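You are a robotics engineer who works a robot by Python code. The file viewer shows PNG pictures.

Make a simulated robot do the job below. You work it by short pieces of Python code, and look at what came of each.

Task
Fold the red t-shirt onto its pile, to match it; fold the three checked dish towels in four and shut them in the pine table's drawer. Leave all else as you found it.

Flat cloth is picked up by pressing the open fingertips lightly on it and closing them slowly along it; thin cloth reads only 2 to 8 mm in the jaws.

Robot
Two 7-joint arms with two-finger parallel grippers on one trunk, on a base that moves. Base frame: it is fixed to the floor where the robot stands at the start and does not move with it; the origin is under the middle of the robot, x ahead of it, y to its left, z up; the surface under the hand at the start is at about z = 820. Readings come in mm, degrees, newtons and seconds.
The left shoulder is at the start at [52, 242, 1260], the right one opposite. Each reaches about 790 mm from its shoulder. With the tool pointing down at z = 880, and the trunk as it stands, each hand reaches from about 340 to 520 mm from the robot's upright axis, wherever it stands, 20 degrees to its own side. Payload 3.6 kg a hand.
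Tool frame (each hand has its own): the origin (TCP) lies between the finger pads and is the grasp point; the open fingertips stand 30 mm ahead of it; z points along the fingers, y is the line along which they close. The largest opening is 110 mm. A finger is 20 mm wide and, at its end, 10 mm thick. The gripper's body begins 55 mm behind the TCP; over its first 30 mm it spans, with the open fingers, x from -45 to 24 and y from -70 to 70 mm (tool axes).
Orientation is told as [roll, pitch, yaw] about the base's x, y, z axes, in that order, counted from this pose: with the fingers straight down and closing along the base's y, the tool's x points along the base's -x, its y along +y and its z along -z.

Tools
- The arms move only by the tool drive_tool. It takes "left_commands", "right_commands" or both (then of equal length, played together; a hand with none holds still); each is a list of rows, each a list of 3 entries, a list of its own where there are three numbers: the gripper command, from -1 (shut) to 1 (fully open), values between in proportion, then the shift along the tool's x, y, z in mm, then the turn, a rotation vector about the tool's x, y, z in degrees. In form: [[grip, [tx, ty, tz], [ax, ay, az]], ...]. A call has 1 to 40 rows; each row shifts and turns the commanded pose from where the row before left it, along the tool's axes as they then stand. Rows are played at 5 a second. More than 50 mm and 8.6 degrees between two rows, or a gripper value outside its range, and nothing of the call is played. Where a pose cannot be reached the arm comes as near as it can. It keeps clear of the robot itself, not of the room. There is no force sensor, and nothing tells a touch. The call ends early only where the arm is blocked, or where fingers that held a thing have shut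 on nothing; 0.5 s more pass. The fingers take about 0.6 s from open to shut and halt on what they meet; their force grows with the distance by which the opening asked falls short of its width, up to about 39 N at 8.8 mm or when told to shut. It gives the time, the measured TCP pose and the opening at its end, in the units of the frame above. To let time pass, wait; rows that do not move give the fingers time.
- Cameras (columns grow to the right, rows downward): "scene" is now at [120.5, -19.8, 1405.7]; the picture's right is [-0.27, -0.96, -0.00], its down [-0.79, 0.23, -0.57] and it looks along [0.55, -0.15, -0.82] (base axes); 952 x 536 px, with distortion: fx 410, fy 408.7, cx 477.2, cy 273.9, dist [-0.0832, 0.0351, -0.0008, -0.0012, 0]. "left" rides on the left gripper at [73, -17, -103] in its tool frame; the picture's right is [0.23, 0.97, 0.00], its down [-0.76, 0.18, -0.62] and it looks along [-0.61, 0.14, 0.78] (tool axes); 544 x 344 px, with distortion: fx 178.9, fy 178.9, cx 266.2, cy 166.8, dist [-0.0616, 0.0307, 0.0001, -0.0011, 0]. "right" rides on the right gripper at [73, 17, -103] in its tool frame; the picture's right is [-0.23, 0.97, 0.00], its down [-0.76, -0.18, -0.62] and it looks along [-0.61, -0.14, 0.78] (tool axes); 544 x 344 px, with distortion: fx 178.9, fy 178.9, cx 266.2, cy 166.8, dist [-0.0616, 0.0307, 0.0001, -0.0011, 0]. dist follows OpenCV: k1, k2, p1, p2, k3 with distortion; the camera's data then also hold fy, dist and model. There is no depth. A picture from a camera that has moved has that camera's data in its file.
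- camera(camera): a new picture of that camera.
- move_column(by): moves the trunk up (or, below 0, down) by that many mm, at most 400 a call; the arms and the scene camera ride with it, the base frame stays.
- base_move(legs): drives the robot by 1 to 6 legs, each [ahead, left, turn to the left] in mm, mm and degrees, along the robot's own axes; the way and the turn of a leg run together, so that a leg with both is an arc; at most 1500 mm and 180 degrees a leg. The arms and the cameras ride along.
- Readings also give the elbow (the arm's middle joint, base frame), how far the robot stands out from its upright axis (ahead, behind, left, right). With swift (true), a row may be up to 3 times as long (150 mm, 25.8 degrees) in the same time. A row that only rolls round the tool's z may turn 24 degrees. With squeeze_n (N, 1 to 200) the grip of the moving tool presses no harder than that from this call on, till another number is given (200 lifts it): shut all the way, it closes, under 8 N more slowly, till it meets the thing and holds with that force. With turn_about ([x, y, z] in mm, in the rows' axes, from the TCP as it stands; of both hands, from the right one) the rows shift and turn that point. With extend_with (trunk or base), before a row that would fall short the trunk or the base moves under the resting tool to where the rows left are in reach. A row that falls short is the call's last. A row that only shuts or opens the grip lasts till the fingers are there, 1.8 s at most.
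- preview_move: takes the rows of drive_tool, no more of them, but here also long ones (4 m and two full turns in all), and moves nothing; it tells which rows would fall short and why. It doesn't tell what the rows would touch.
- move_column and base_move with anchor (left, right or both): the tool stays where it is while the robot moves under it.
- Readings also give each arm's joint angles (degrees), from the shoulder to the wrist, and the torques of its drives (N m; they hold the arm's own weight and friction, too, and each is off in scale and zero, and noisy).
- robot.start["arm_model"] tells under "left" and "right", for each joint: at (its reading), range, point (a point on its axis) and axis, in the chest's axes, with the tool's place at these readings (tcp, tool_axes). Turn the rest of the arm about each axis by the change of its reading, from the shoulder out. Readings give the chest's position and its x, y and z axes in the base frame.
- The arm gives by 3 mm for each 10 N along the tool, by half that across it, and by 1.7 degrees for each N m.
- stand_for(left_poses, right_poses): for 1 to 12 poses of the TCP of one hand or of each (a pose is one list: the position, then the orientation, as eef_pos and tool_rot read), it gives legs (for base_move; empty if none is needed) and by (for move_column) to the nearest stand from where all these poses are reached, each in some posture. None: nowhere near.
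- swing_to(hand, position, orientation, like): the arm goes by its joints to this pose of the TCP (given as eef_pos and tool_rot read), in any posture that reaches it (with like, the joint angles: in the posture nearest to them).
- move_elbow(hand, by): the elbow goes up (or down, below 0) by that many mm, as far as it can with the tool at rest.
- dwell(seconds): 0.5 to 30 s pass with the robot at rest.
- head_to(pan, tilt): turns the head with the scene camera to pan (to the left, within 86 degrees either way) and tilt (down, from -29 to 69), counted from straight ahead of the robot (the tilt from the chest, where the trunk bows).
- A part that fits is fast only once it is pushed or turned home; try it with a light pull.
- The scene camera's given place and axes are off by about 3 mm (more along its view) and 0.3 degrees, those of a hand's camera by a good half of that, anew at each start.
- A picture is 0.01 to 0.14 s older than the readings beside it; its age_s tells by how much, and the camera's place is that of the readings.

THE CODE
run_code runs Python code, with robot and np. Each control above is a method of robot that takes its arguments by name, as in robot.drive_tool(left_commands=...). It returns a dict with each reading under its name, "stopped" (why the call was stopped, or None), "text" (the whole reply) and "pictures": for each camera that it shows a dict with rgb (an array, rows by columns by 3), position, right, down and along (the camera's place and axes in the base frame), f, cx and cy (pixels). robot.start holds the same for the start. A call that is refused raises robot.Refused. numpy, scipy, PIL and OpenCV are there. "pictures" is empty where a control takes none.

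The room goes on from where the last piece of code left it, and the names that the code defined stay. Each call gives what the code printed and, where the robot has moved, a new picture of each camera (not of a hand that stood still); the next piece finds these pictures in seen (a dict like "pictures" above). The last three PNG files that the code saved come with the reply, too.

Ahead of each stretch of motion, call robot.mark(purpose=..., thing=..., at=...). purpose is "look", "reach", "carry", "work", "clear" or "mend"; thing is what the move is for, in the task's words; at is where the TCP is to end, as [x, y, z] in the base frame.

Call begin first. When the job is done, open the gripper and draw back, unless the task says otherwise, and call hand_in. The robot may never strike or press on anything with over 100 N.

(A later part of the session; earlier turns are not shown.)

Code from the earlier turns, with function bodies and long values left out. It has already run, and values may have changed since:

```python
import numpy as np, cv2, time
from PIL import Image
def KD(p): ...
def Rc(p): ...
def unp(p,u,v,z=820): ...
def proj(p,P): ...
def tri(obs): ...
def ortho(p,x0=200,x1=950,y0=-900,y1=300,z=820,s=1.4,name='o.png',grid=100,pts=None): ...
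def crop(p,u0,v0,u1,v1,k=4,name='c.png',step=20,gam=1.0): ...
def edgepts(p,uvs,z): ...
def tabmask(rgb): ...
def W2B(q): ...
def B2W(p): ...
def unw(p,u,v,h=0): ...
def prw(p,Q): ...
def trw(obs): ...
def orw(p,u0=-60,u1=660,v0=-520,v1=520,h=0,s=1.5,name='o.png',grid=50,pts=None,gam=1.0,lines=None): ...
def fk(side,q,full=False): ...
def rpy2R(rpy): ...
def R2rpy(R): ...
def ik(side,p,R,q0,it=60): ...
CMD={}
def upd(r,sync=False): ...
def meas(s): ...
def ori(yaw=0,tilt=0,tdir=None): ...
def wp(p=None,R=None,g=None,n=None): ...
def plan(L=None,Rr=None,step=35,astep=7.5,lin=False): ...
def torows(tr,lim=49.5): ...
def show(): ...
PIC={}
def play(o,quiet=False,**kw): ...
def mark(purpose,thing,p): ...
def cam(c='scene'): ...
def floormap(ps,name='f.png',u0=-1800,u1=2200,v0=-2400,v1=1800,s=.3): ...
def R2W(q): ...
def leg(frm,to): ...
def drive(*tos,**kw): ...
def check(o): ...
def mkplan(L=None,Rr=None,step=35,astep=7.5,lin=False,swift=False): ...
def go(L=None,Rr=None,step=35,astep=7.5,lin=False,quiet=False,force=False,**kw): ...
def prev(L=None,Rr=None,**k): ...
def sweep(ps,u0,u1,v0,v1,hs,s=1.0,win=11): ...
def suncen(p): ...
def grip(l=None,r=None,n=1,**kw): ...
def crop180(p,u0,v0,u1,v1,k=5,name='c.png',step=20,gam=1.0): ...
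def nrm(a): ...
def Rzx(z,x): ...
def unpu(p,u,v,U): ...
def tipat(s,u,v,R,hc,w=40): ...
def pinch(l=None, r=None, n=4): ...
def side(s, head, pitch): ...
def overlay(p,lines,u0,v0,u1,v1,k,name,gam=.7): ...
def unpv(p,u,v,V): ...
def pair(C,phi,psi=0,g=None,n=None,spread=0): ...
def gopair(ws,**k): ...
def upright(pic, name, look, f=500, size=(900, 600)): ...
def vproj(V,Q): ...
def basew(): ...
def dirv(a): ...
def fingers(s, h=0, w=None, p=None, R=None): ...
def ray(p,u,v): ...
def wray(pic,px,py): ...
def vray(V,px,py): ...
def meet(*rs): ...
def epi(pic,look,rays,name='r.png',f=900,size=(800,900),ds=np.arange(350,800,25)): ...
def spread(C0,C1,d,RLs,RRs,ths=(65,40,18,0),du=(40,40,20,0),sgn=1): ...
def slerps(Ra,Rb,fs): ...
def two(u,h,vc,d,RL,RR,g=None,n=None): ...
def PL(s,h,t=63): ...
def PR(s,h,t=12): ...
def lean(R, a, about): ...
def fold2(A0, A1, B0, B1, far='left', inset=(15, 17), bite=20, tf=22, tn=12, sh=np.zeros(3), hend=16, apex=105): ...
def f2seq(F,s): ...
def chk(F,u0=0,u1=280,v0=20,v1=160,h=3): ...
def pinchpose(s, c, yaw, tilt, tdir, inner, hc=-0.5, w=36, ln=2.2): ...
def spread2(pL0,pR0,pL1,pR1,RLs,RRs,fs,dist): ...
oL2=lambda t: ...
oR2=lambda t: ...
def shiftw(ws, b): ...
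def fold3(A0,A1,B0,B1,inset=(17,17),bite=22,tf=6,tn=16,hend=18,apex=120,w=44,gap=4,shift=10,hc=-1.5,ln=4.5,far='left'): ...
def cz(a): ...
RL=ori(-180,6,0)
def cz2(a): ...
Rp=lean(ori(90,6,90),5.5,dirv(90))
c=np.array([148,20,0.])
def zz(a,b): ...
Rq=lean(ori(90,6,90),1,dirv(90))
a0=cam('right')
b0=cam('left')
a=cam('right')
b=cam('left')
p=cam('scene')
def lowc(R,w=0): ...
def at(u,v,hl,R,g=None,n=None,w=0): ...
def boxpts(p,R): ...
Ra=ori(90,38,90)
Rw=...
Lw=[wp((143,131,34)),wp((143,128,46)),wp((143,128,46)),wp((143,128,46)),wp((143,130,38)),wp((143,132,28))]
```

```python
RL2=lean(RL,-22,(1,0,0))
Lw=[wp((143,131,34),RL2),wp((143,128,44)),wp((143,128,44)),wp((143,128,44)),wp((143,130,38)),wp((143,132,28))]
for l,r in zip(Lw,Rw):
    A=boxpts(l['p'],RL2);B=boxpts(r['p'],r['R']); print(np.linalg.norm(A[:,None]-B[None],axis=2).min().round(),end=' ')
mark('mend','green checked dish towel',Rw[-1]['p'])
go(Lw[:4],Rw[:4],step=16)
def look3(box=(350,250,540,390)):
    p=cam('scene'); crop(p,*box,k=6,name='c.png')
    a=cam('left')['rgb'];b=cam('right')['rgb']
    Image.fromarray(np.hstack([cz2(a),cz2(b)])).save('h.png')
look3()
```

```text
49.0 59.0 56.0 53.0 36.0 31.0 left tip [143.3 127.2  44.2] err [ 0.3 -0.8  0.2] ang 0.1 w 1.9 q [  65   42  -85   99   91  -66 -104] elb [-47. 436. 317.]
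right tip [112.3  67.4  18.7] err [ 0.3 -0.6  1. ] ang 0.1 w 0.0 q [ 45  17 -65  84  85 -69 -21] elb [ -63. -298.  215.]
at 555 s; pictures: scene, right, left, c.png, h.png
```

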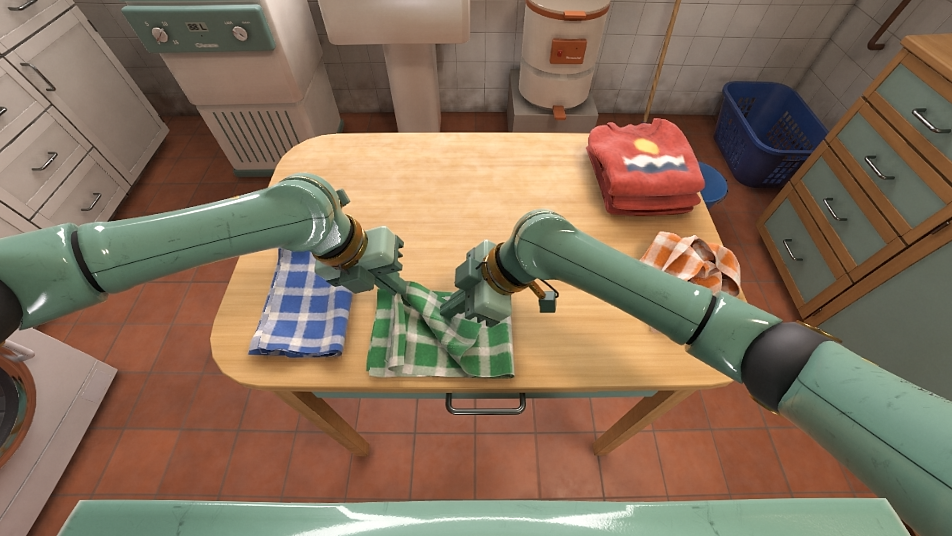

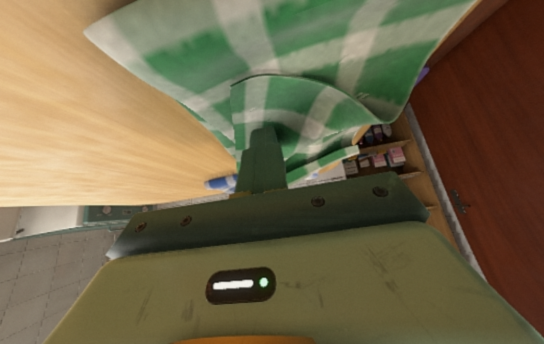

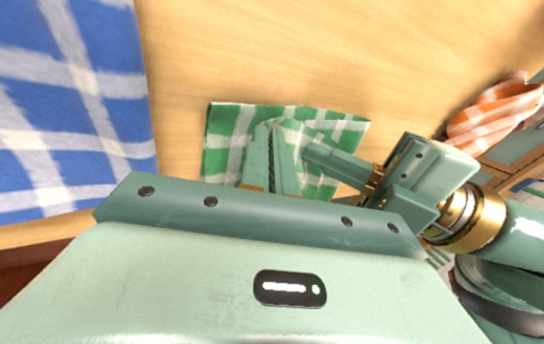

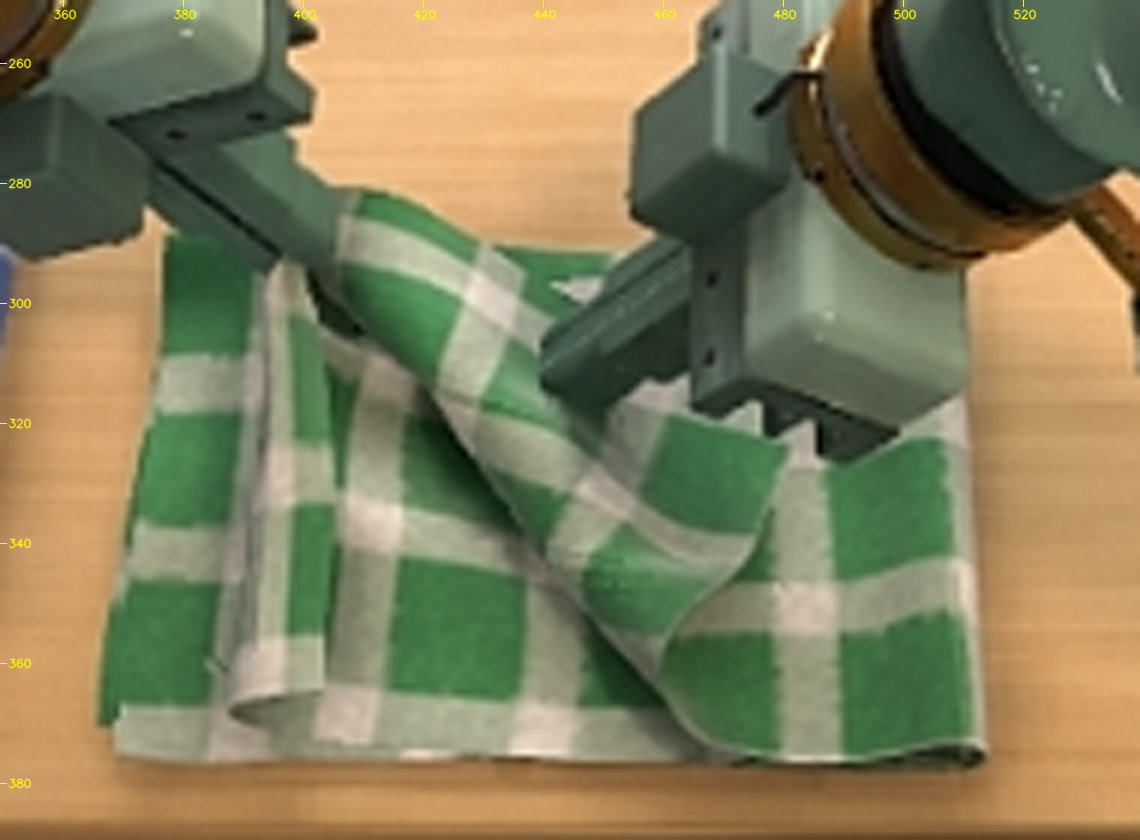

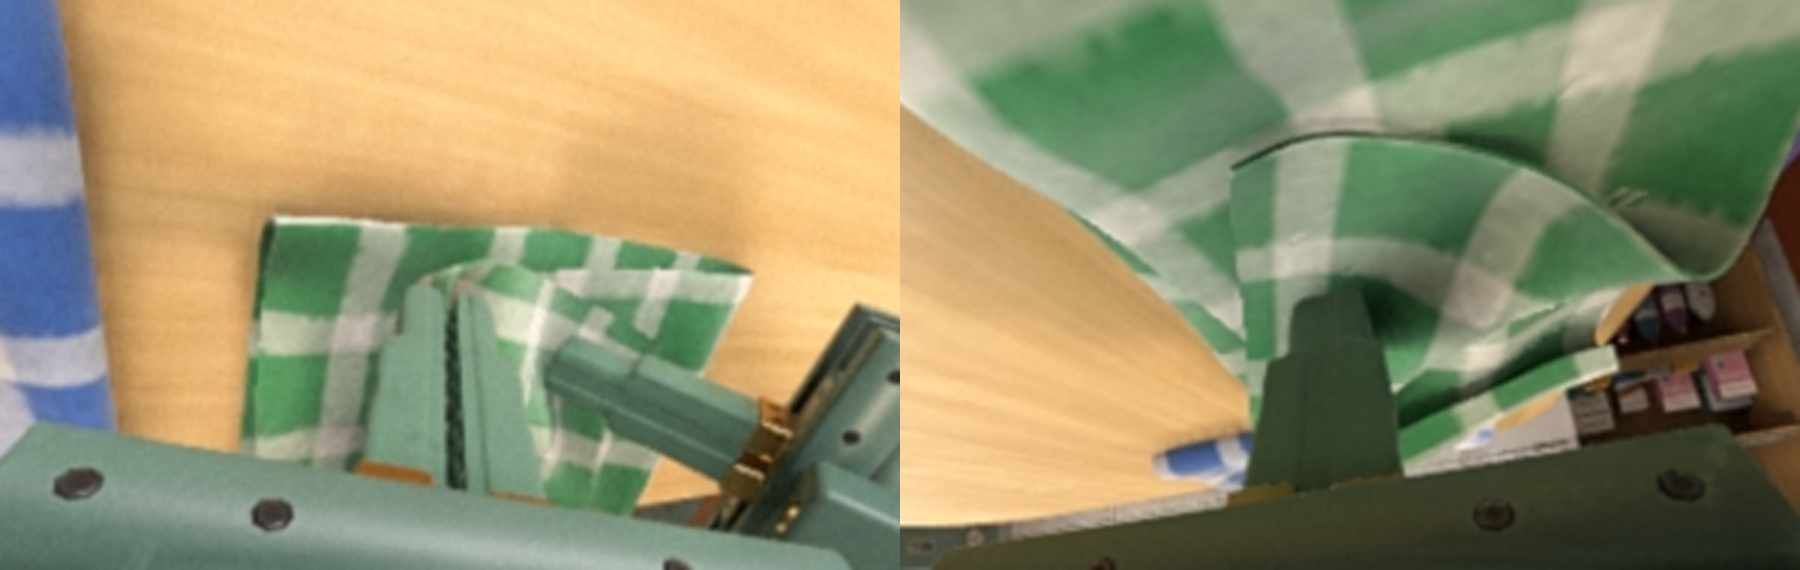

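```python
Rz=ori(0,14,0)
Rw=[at(105,58,40,Ra),at(65,20,55,ori(45,22,55)),at(30,-12,34,Rz)]
Lw=[wp((143,130,36)),wp((143,133,26)),wp((143,134,22))]
go(Lw,Rw,step=25)
p=cam('scene'); crop(p,350,250,560,400,k=6,name='c.png')
a=cam('right'); crop(a,200,30,480,200,k=5,name='d.png',gam=.7)
orw(a,-20,200,-80,220,h=15,s=3,name='o.png',grid=20)
```

```text
left tip [143.4 133.6  22.9] err [ 0.4 -0.4  0.9] ang 0.1 w 1.9 q [  63   41  -85   96   89  -64 -108] elb [-51. 434. 307.]
right tip [ 30.  -12.8  37.1] err [-0.  -0.8  0.7] ang 0.4 w 0.0 q [  41   16  -73  113   73 -130  125] elb [ -83. -290.  195.]
at 559 s; pictures: scene, right, left, c.png, d.png, o.png
```

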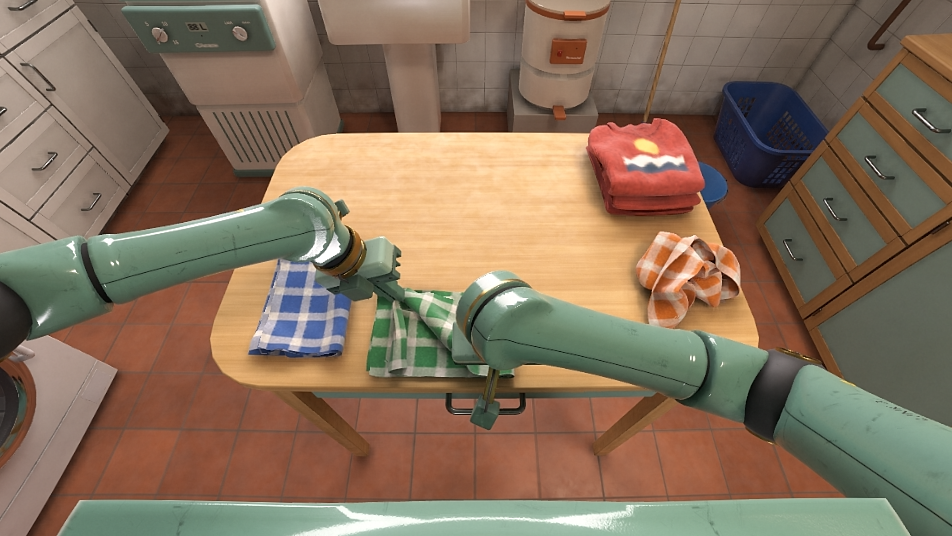

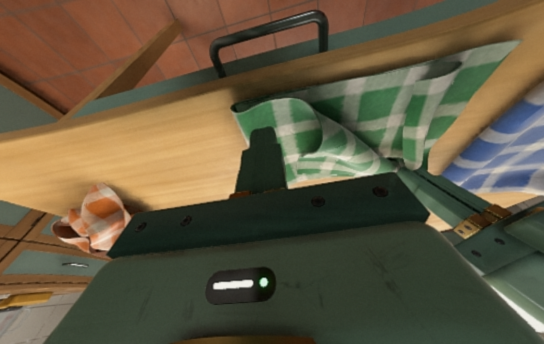

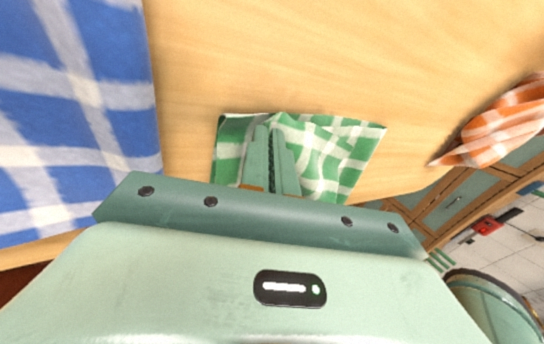

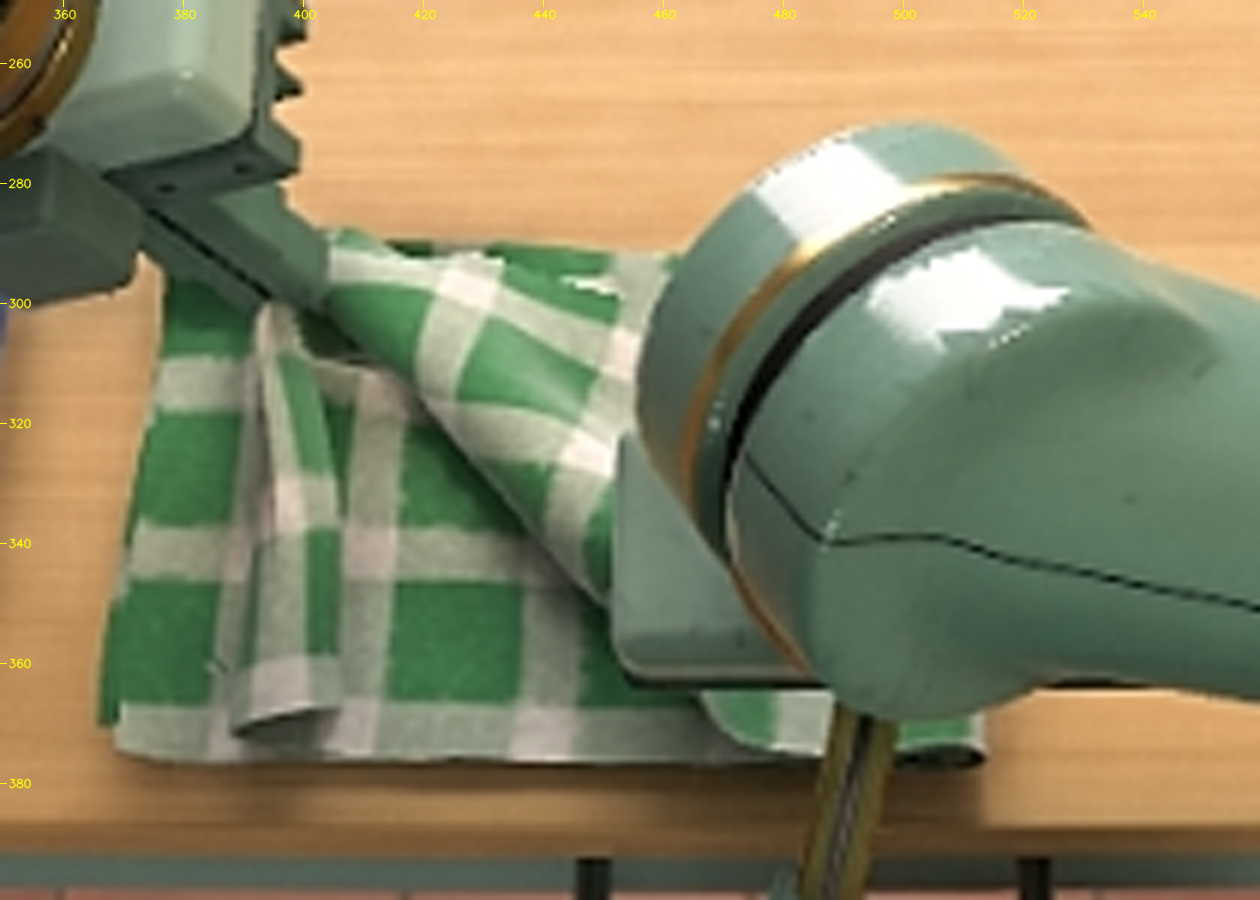

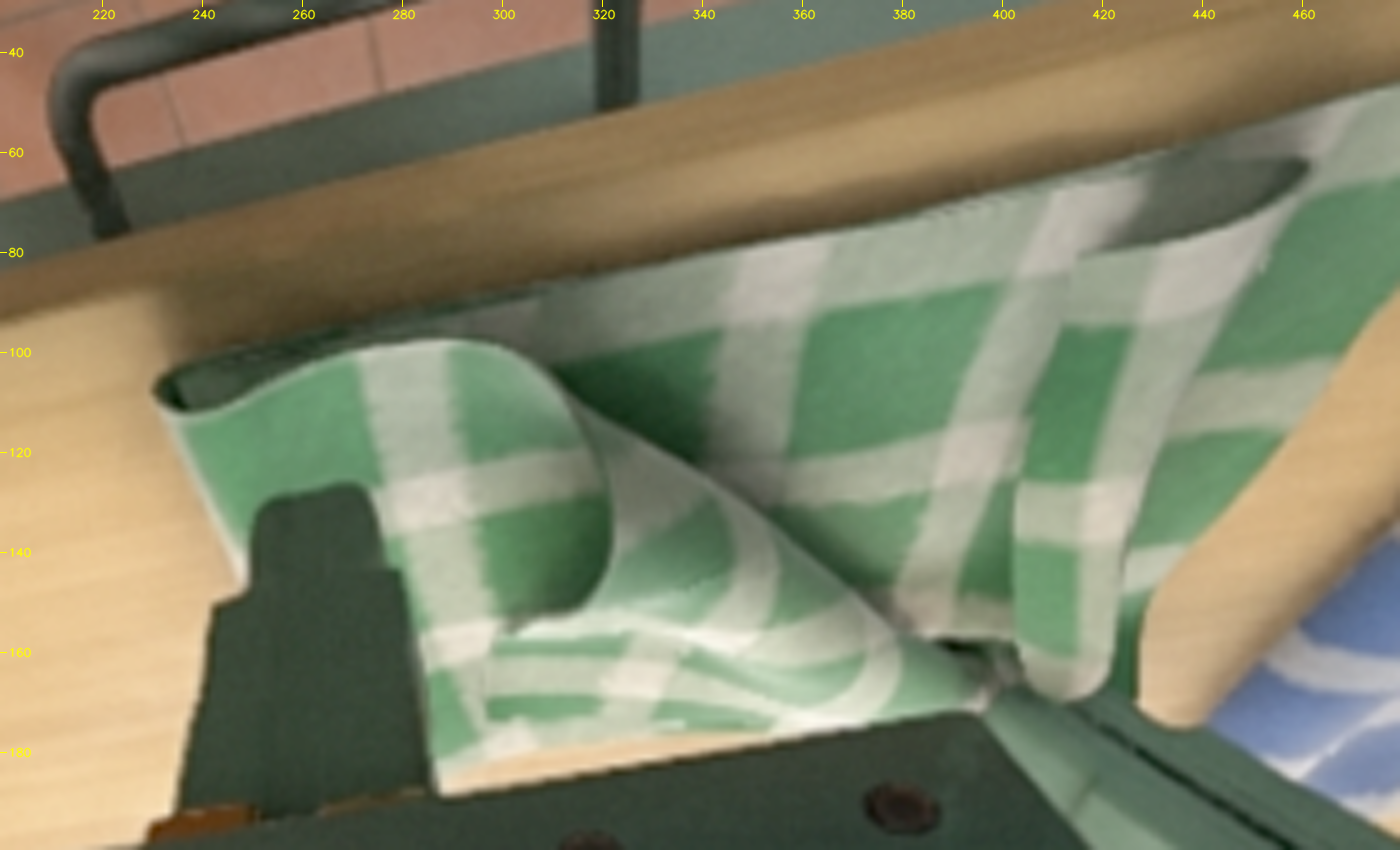

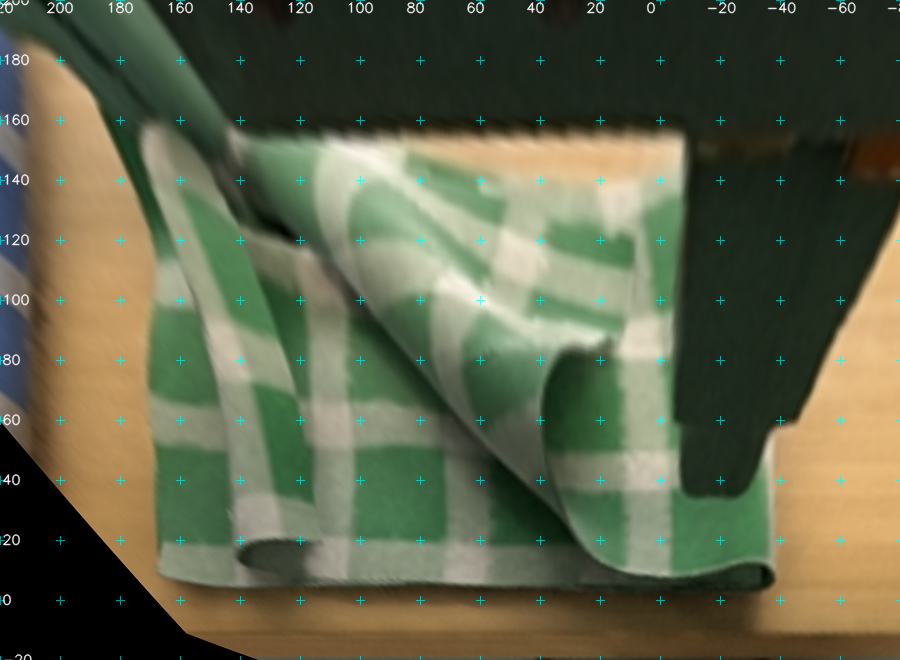

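```python
Rz=ori(0,16,0)
Rw=[at(27,45,42,Rz),at(28,88,26,Rz),at(28,98,8.5,Rz),at(28,140,8,Rz),at(28,174,7,Rz),at(27,176,34,Rz)]
Lw=[wp((143,134,20)),wp((143,135,18),lean(RL,-14,(1,0,0))),wp((143,138,16),lean(RL,-8,(1,0,0)),g=14),wp((143,156,12),RL),wp((143,175,9)),wp((143,175,9))]
mark('mend','green checked dish towel',Rw[4]['p'])
go(Lw,Rw,step=18)
p=cam('scene'); crop(p,330,250,560,400,k=6,name='c.png')
a=cam('left')['rgb'];b=cam('right')['rgb']
Image.fromarray(np.hstack([cz2(a),cv2.resize(b[30:220,60:360],None,fx=3,fy=3,interpolation=cv2.INTER_CUBIC)])).save('h.png')
```

```text
left tip [143.1 174.9   9.9] err [ 0.1 -0.1  0.9] ang 0.1 w 14.4 q [ 70  36 -95  95  86 -83 -90] elb [-23. 408. 325.]
right tip [ 26.7 175.   37.4] err [-0.3 -1.   0.6] ang 0.0 w 0.0 q [  48  -17  -82   76   65 -119  125] elb [ -70. -112.  232.]
at 563 s; pictures: scene, right, left, c.png, h.png
```

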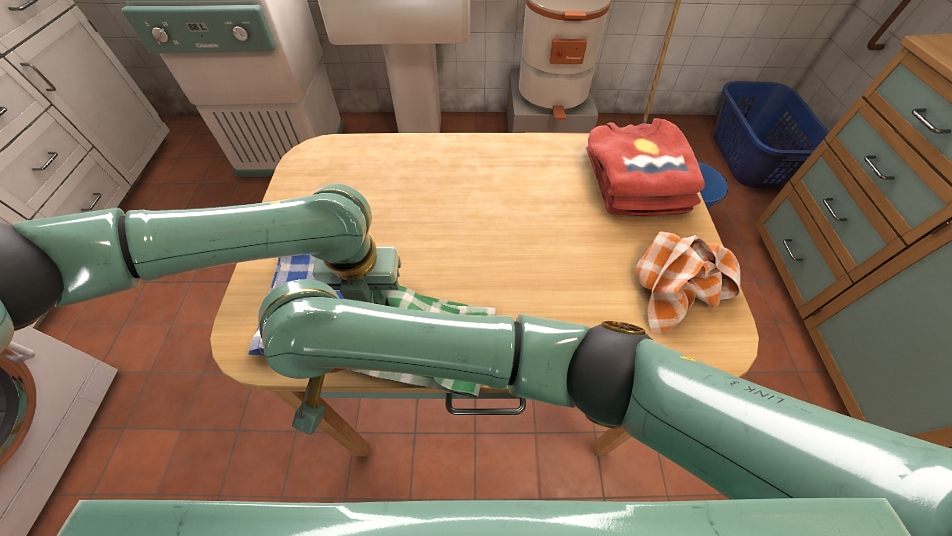

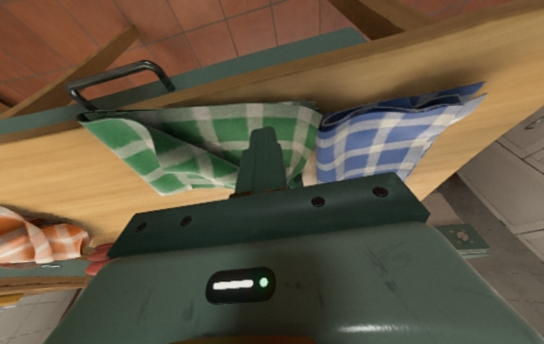

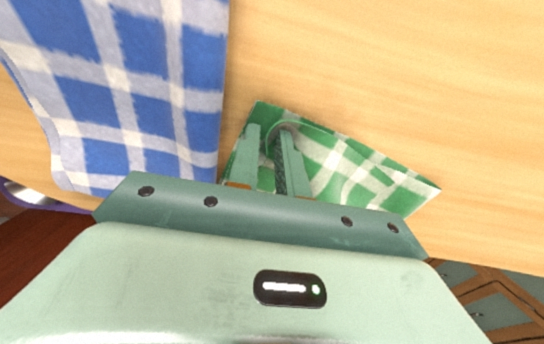

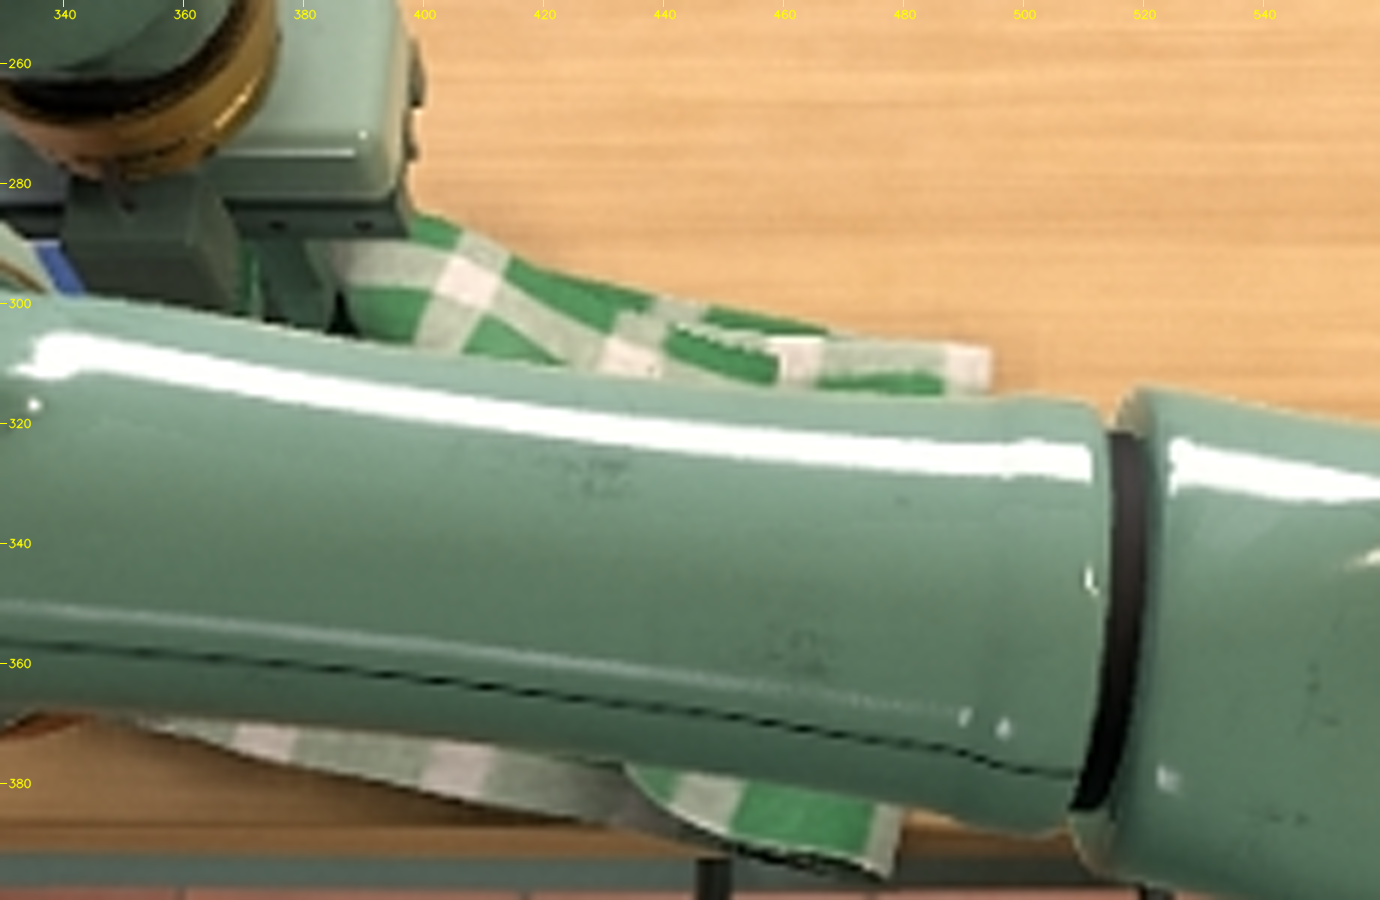

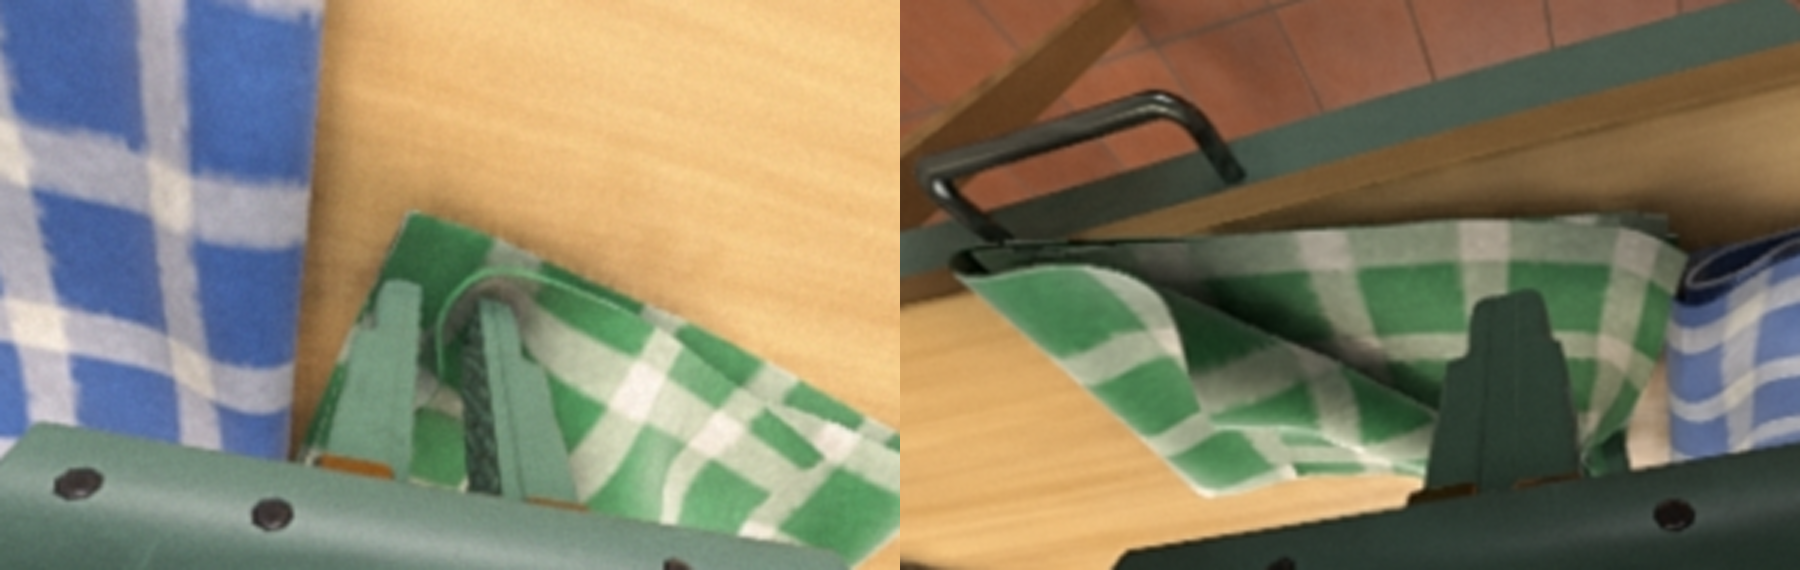

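```python
Rg=ori(-12,48,78)
Rw=[wp((35,110,70),ori(-4,24,35),g=26),wp((62,-25,52),Rg)]
mark('mend','green checked dish towel',(62,-25,52))
go(None,Rw,step=35)
p=cam('scene'); crop(p,330,260,540,410,k=6,name='c.png',step=10)
a=cam('right'); crop(a,160,30,440,200,k=5,name='d.png',gam=.7,step=10)
b=cam('left'); crop(b,220,80,460,240,k=5,name='e.png',gam=1.2,step=10)
```

```text
left tip [143.2 174.8   9.9] err [ 0.2 -0.2  0.9] ang 0.1 w 14.4 q [ 70  36 -95  95  86 -83 -90] elb [-23. 409. 325.]
right tip [ 61.8 -26.3  53.3] err [-0.2 -1.3  1.3] ang 0.1 w 26.0 q [ 34  42 -62 112  79 -52  76] elb [-139. -422.  228.]
at 565 s; pictures: scene, right, c.png, d.png, e.png
```

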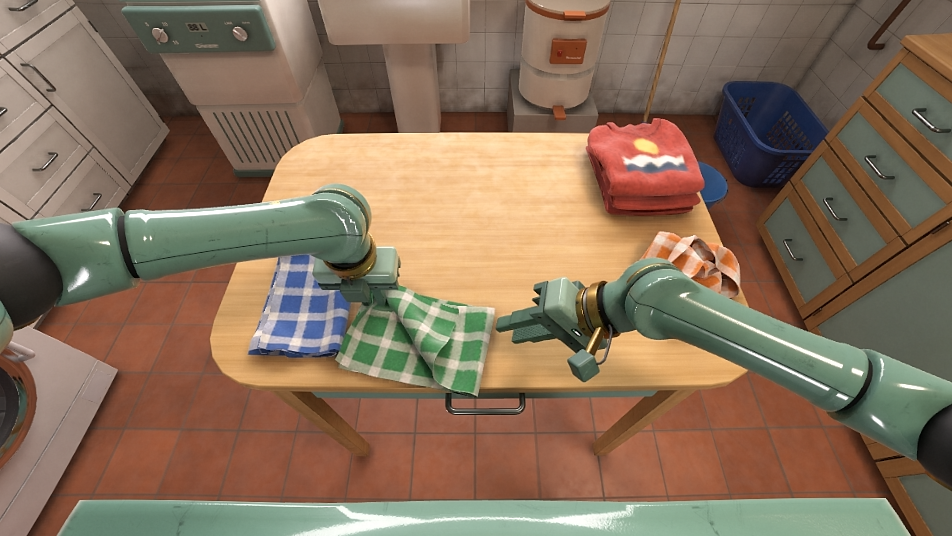

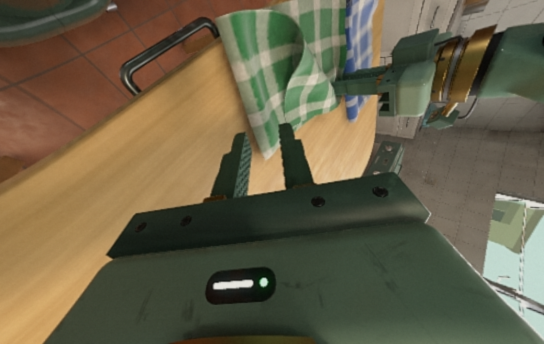

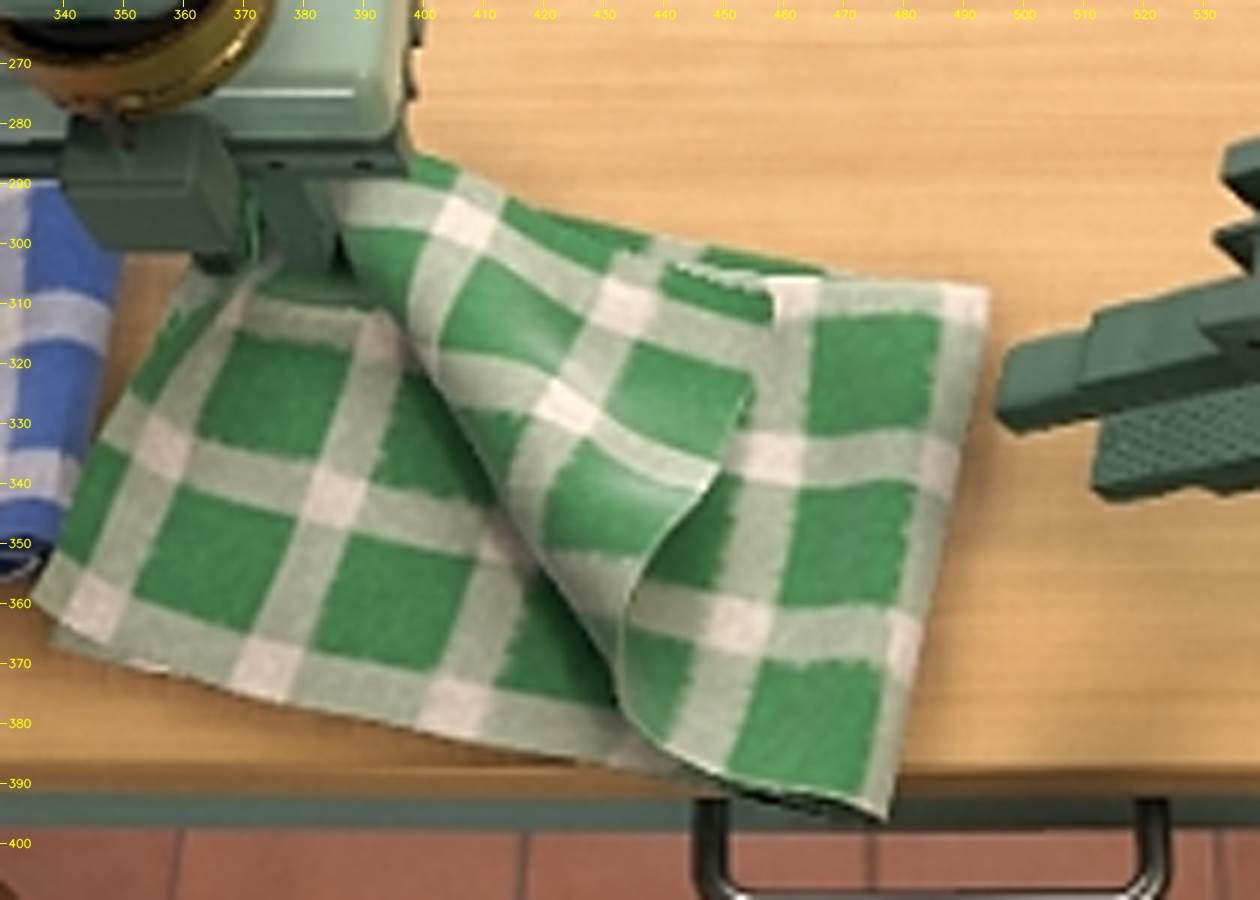

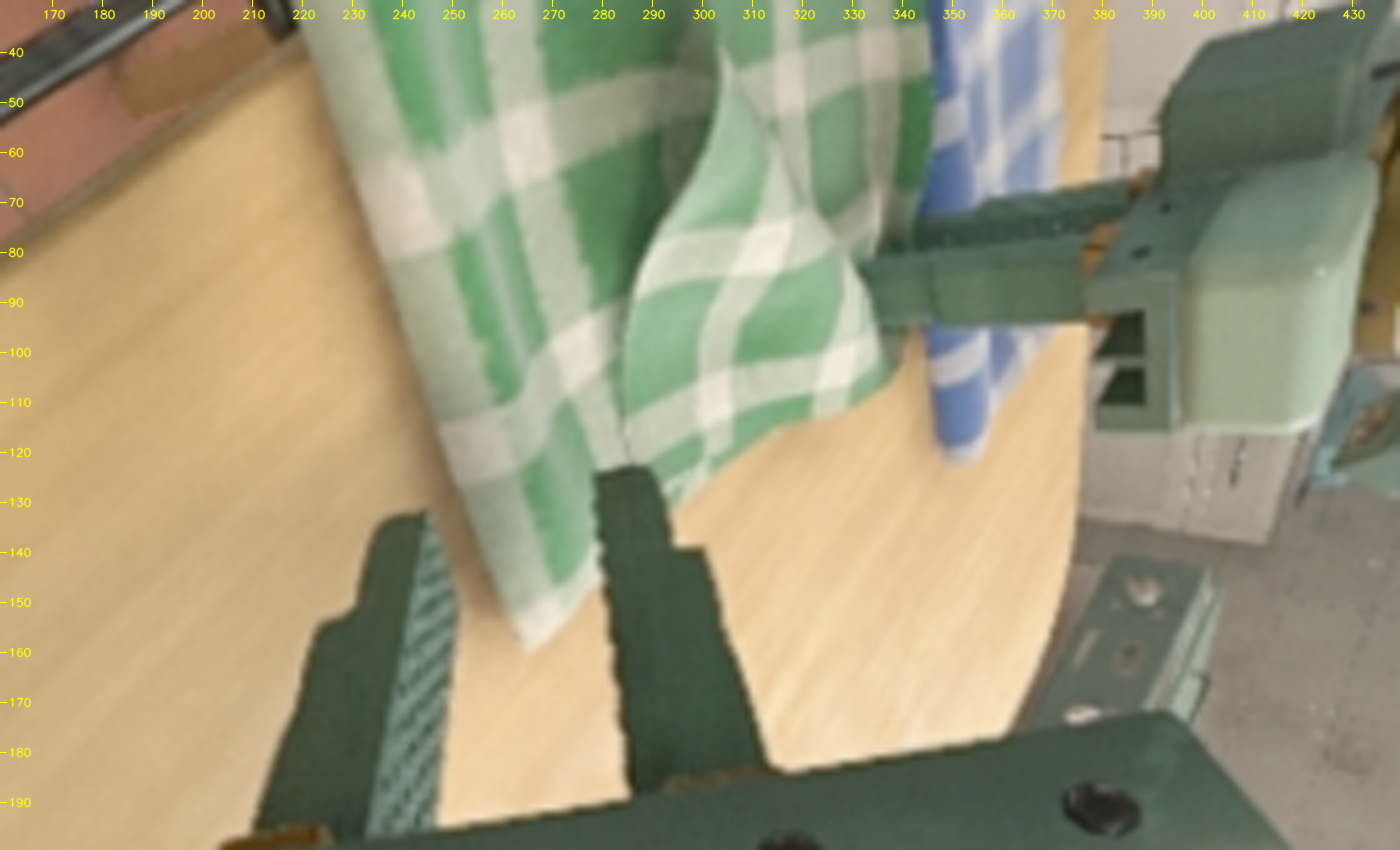

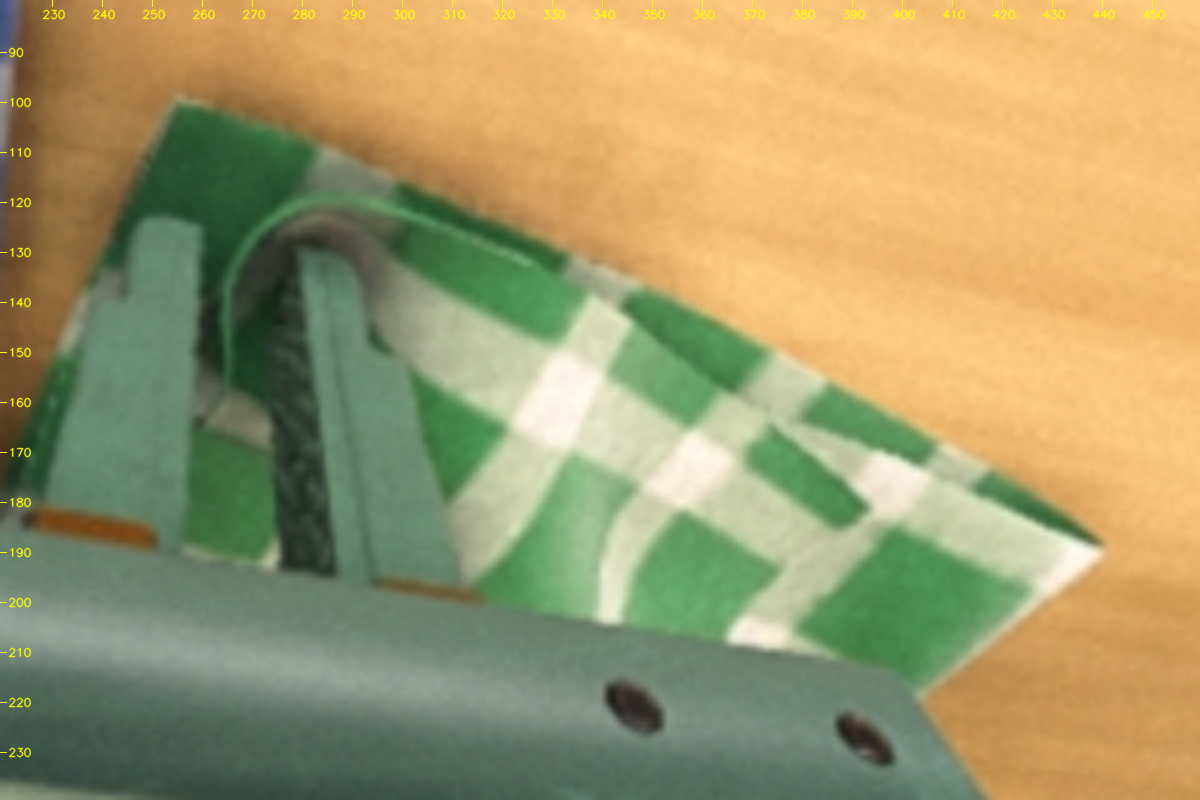

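```python
S=PIC['scene'];A=PIC['right']
for s_,r_ in(((456,318),(285,117.5)),((447.5,338.8),(288,84.5)),((435.5,357),(303,48)),((493.5,307.5),(265,159))):
    print(meet(wray(S,*s_),wray(A,*r_)))
orw(S,-40,200,-60,260,h=7,s=3.5,name='o.png',grid=20)
```

```text
(array([102.3,  42.4,  10.7]), array([3., 3.]))
(array([61.9, 53. , 22.2]), array([2.1, 2.1]))
(array([29. , 67.3, 40.2]), array([1.3, 1.3]))
(array([119.6, -16.3,  13.6]), array([3.2, 3.2]))
at 565 s; pictures: o.png
```

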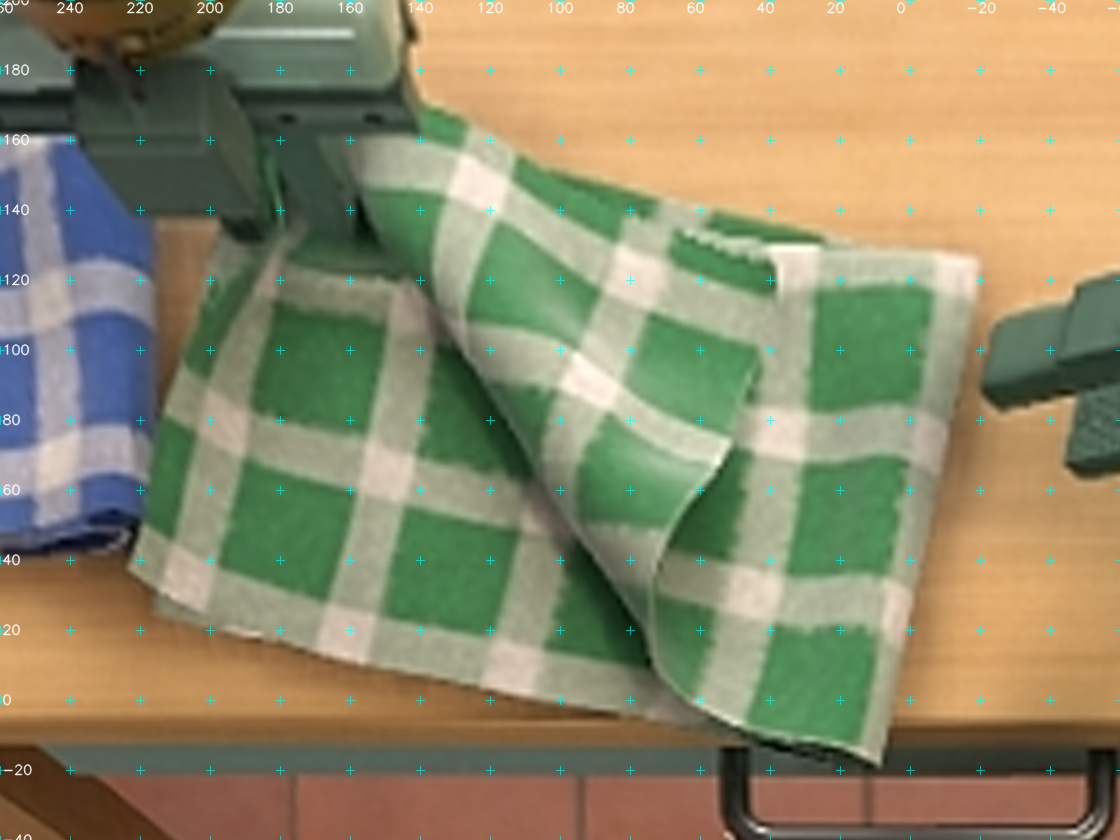

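```python
go(None,[wp((49,30,35),Rg,g=36),wp((53,55,29.5)),wp((59,81,29.5))],step=16)
p=cam('scene'); crop(p,330,260,540,410,k=6,name='c.png',step=10)
a=cam('right'); crop(a,160,30,440,200,k=5,name='d.png',gam=.7,step=10)
```

```text
left tip [143.2 174.8   9.9] err [ 0.2 -0.2  0.9] ang 0.1 w 14.4 q [ 70  36 -95  95  86 -83 -90] elb [-23. 408. 325.]
right tip [58.8 79.9 30. ] err [-0.2 -1.1  0.5] ang 0.1 w 33.9 q [ 33  23 -65 102  64 -55  85] elb [-119. -332.  185.]
at 567 s; pictures: scene, right, c.png, d.png
```

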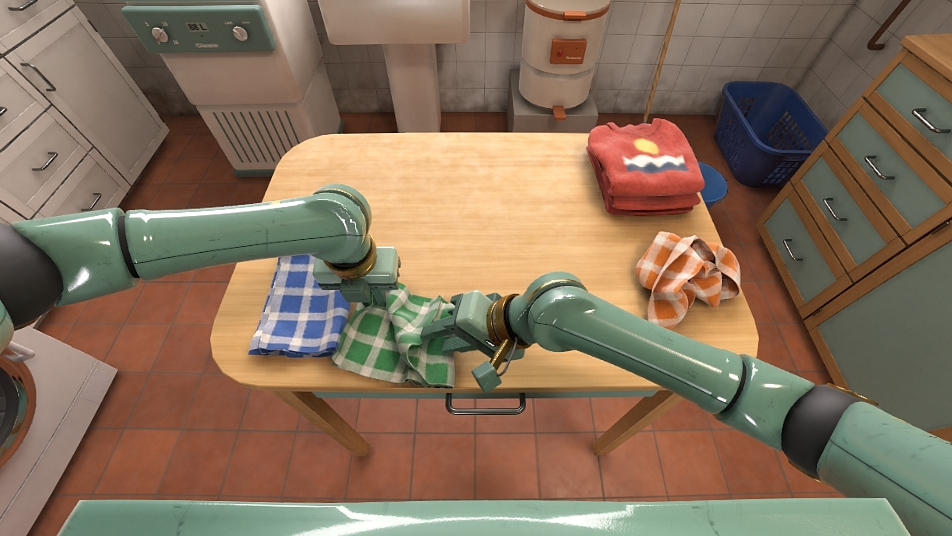

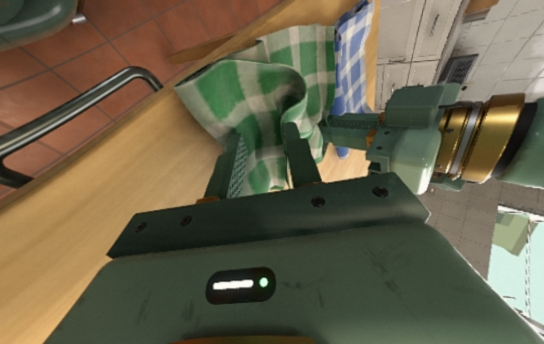

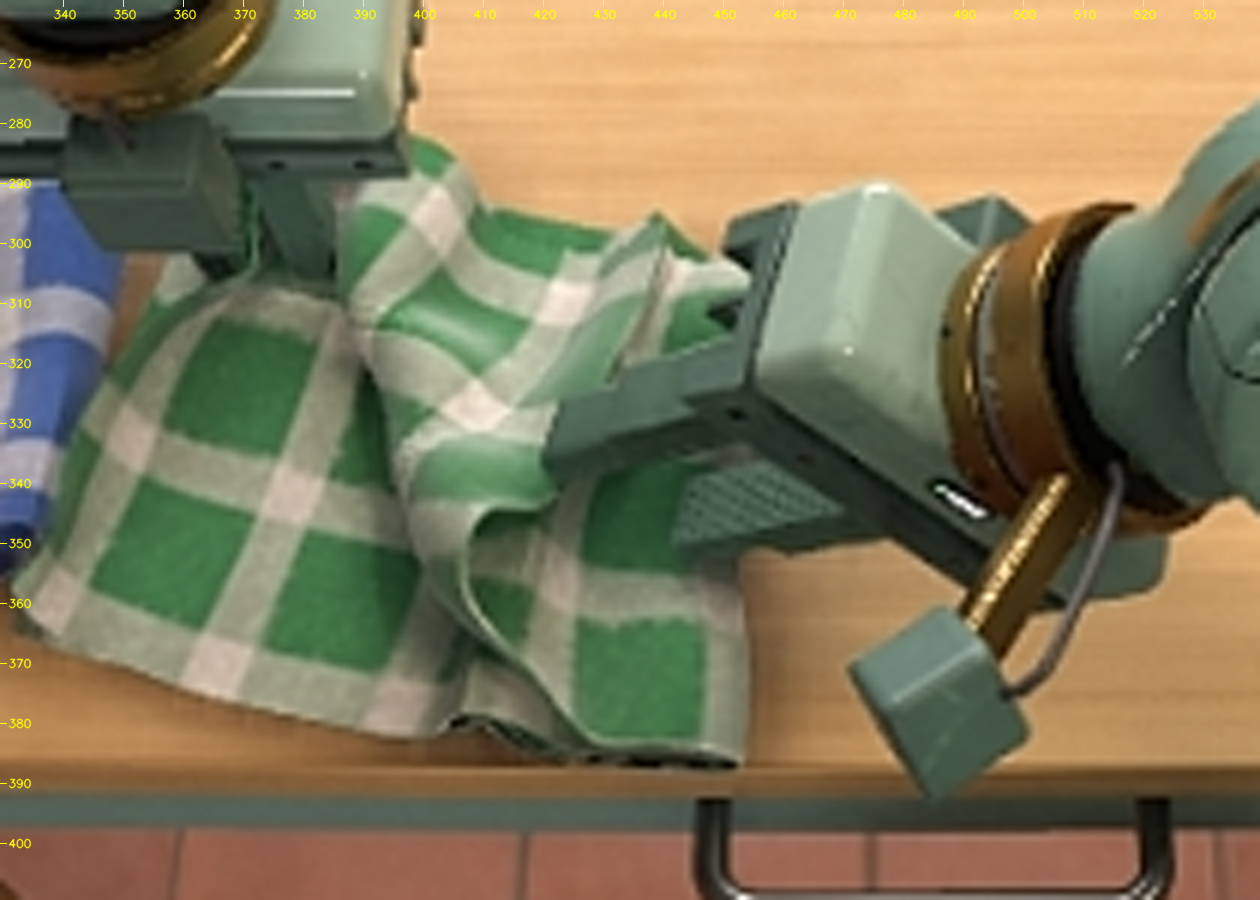

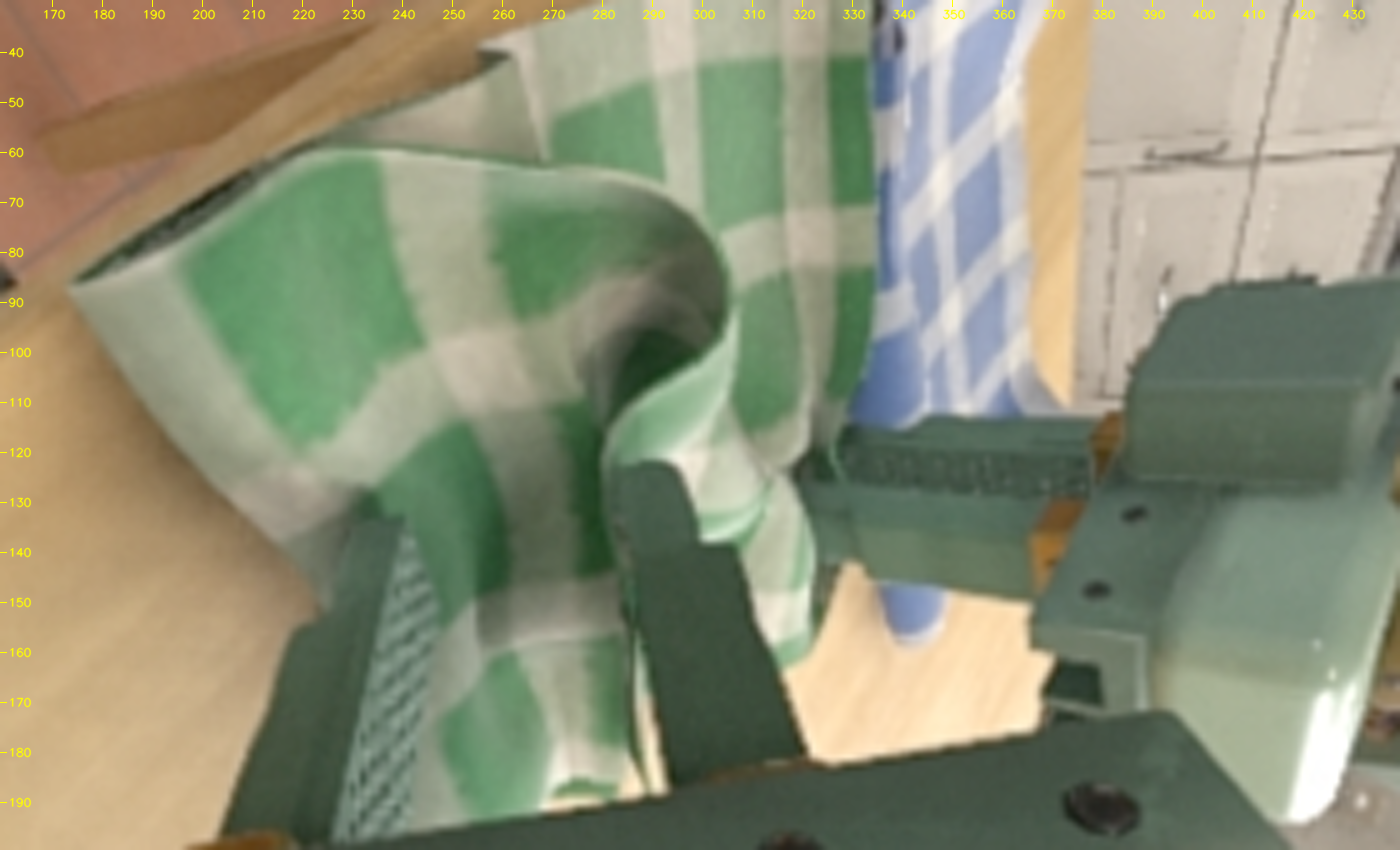

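```python
c0=CMD['right']['p'].copy(); y=Rg[:,1]; print(y)
c1=c0+15*y+3*Rg[:,2]
go(None,[wp(c1,Rg,g=0,n=5)])
a=cam('right'); crop(a,160,30,440,200,k=5,name='d.png',gam=.7,step=10)
p=cam('scene'); crop(p,330,260,540,410,k=6,name='c.png',step=10)
```

```text
[0.1 0.7 0.7]
left tip [143.3 174.8   9.9] err [ 0.3 -0.2  0.9] ang 0.1 w 14.4 q [ 70  36 -95  95  86 -83 -90] elb [-23. 409. 325.]
right tip [61.7 92.2 39.4] err [ 0.2 -0.8  0.7] ang 0.2 w 0.0 q [ 35  21 -65 102  64 -57  87] elb [-112. -321.  185.]
at 568 s; pictures: scene, right, d.png, c.png
```

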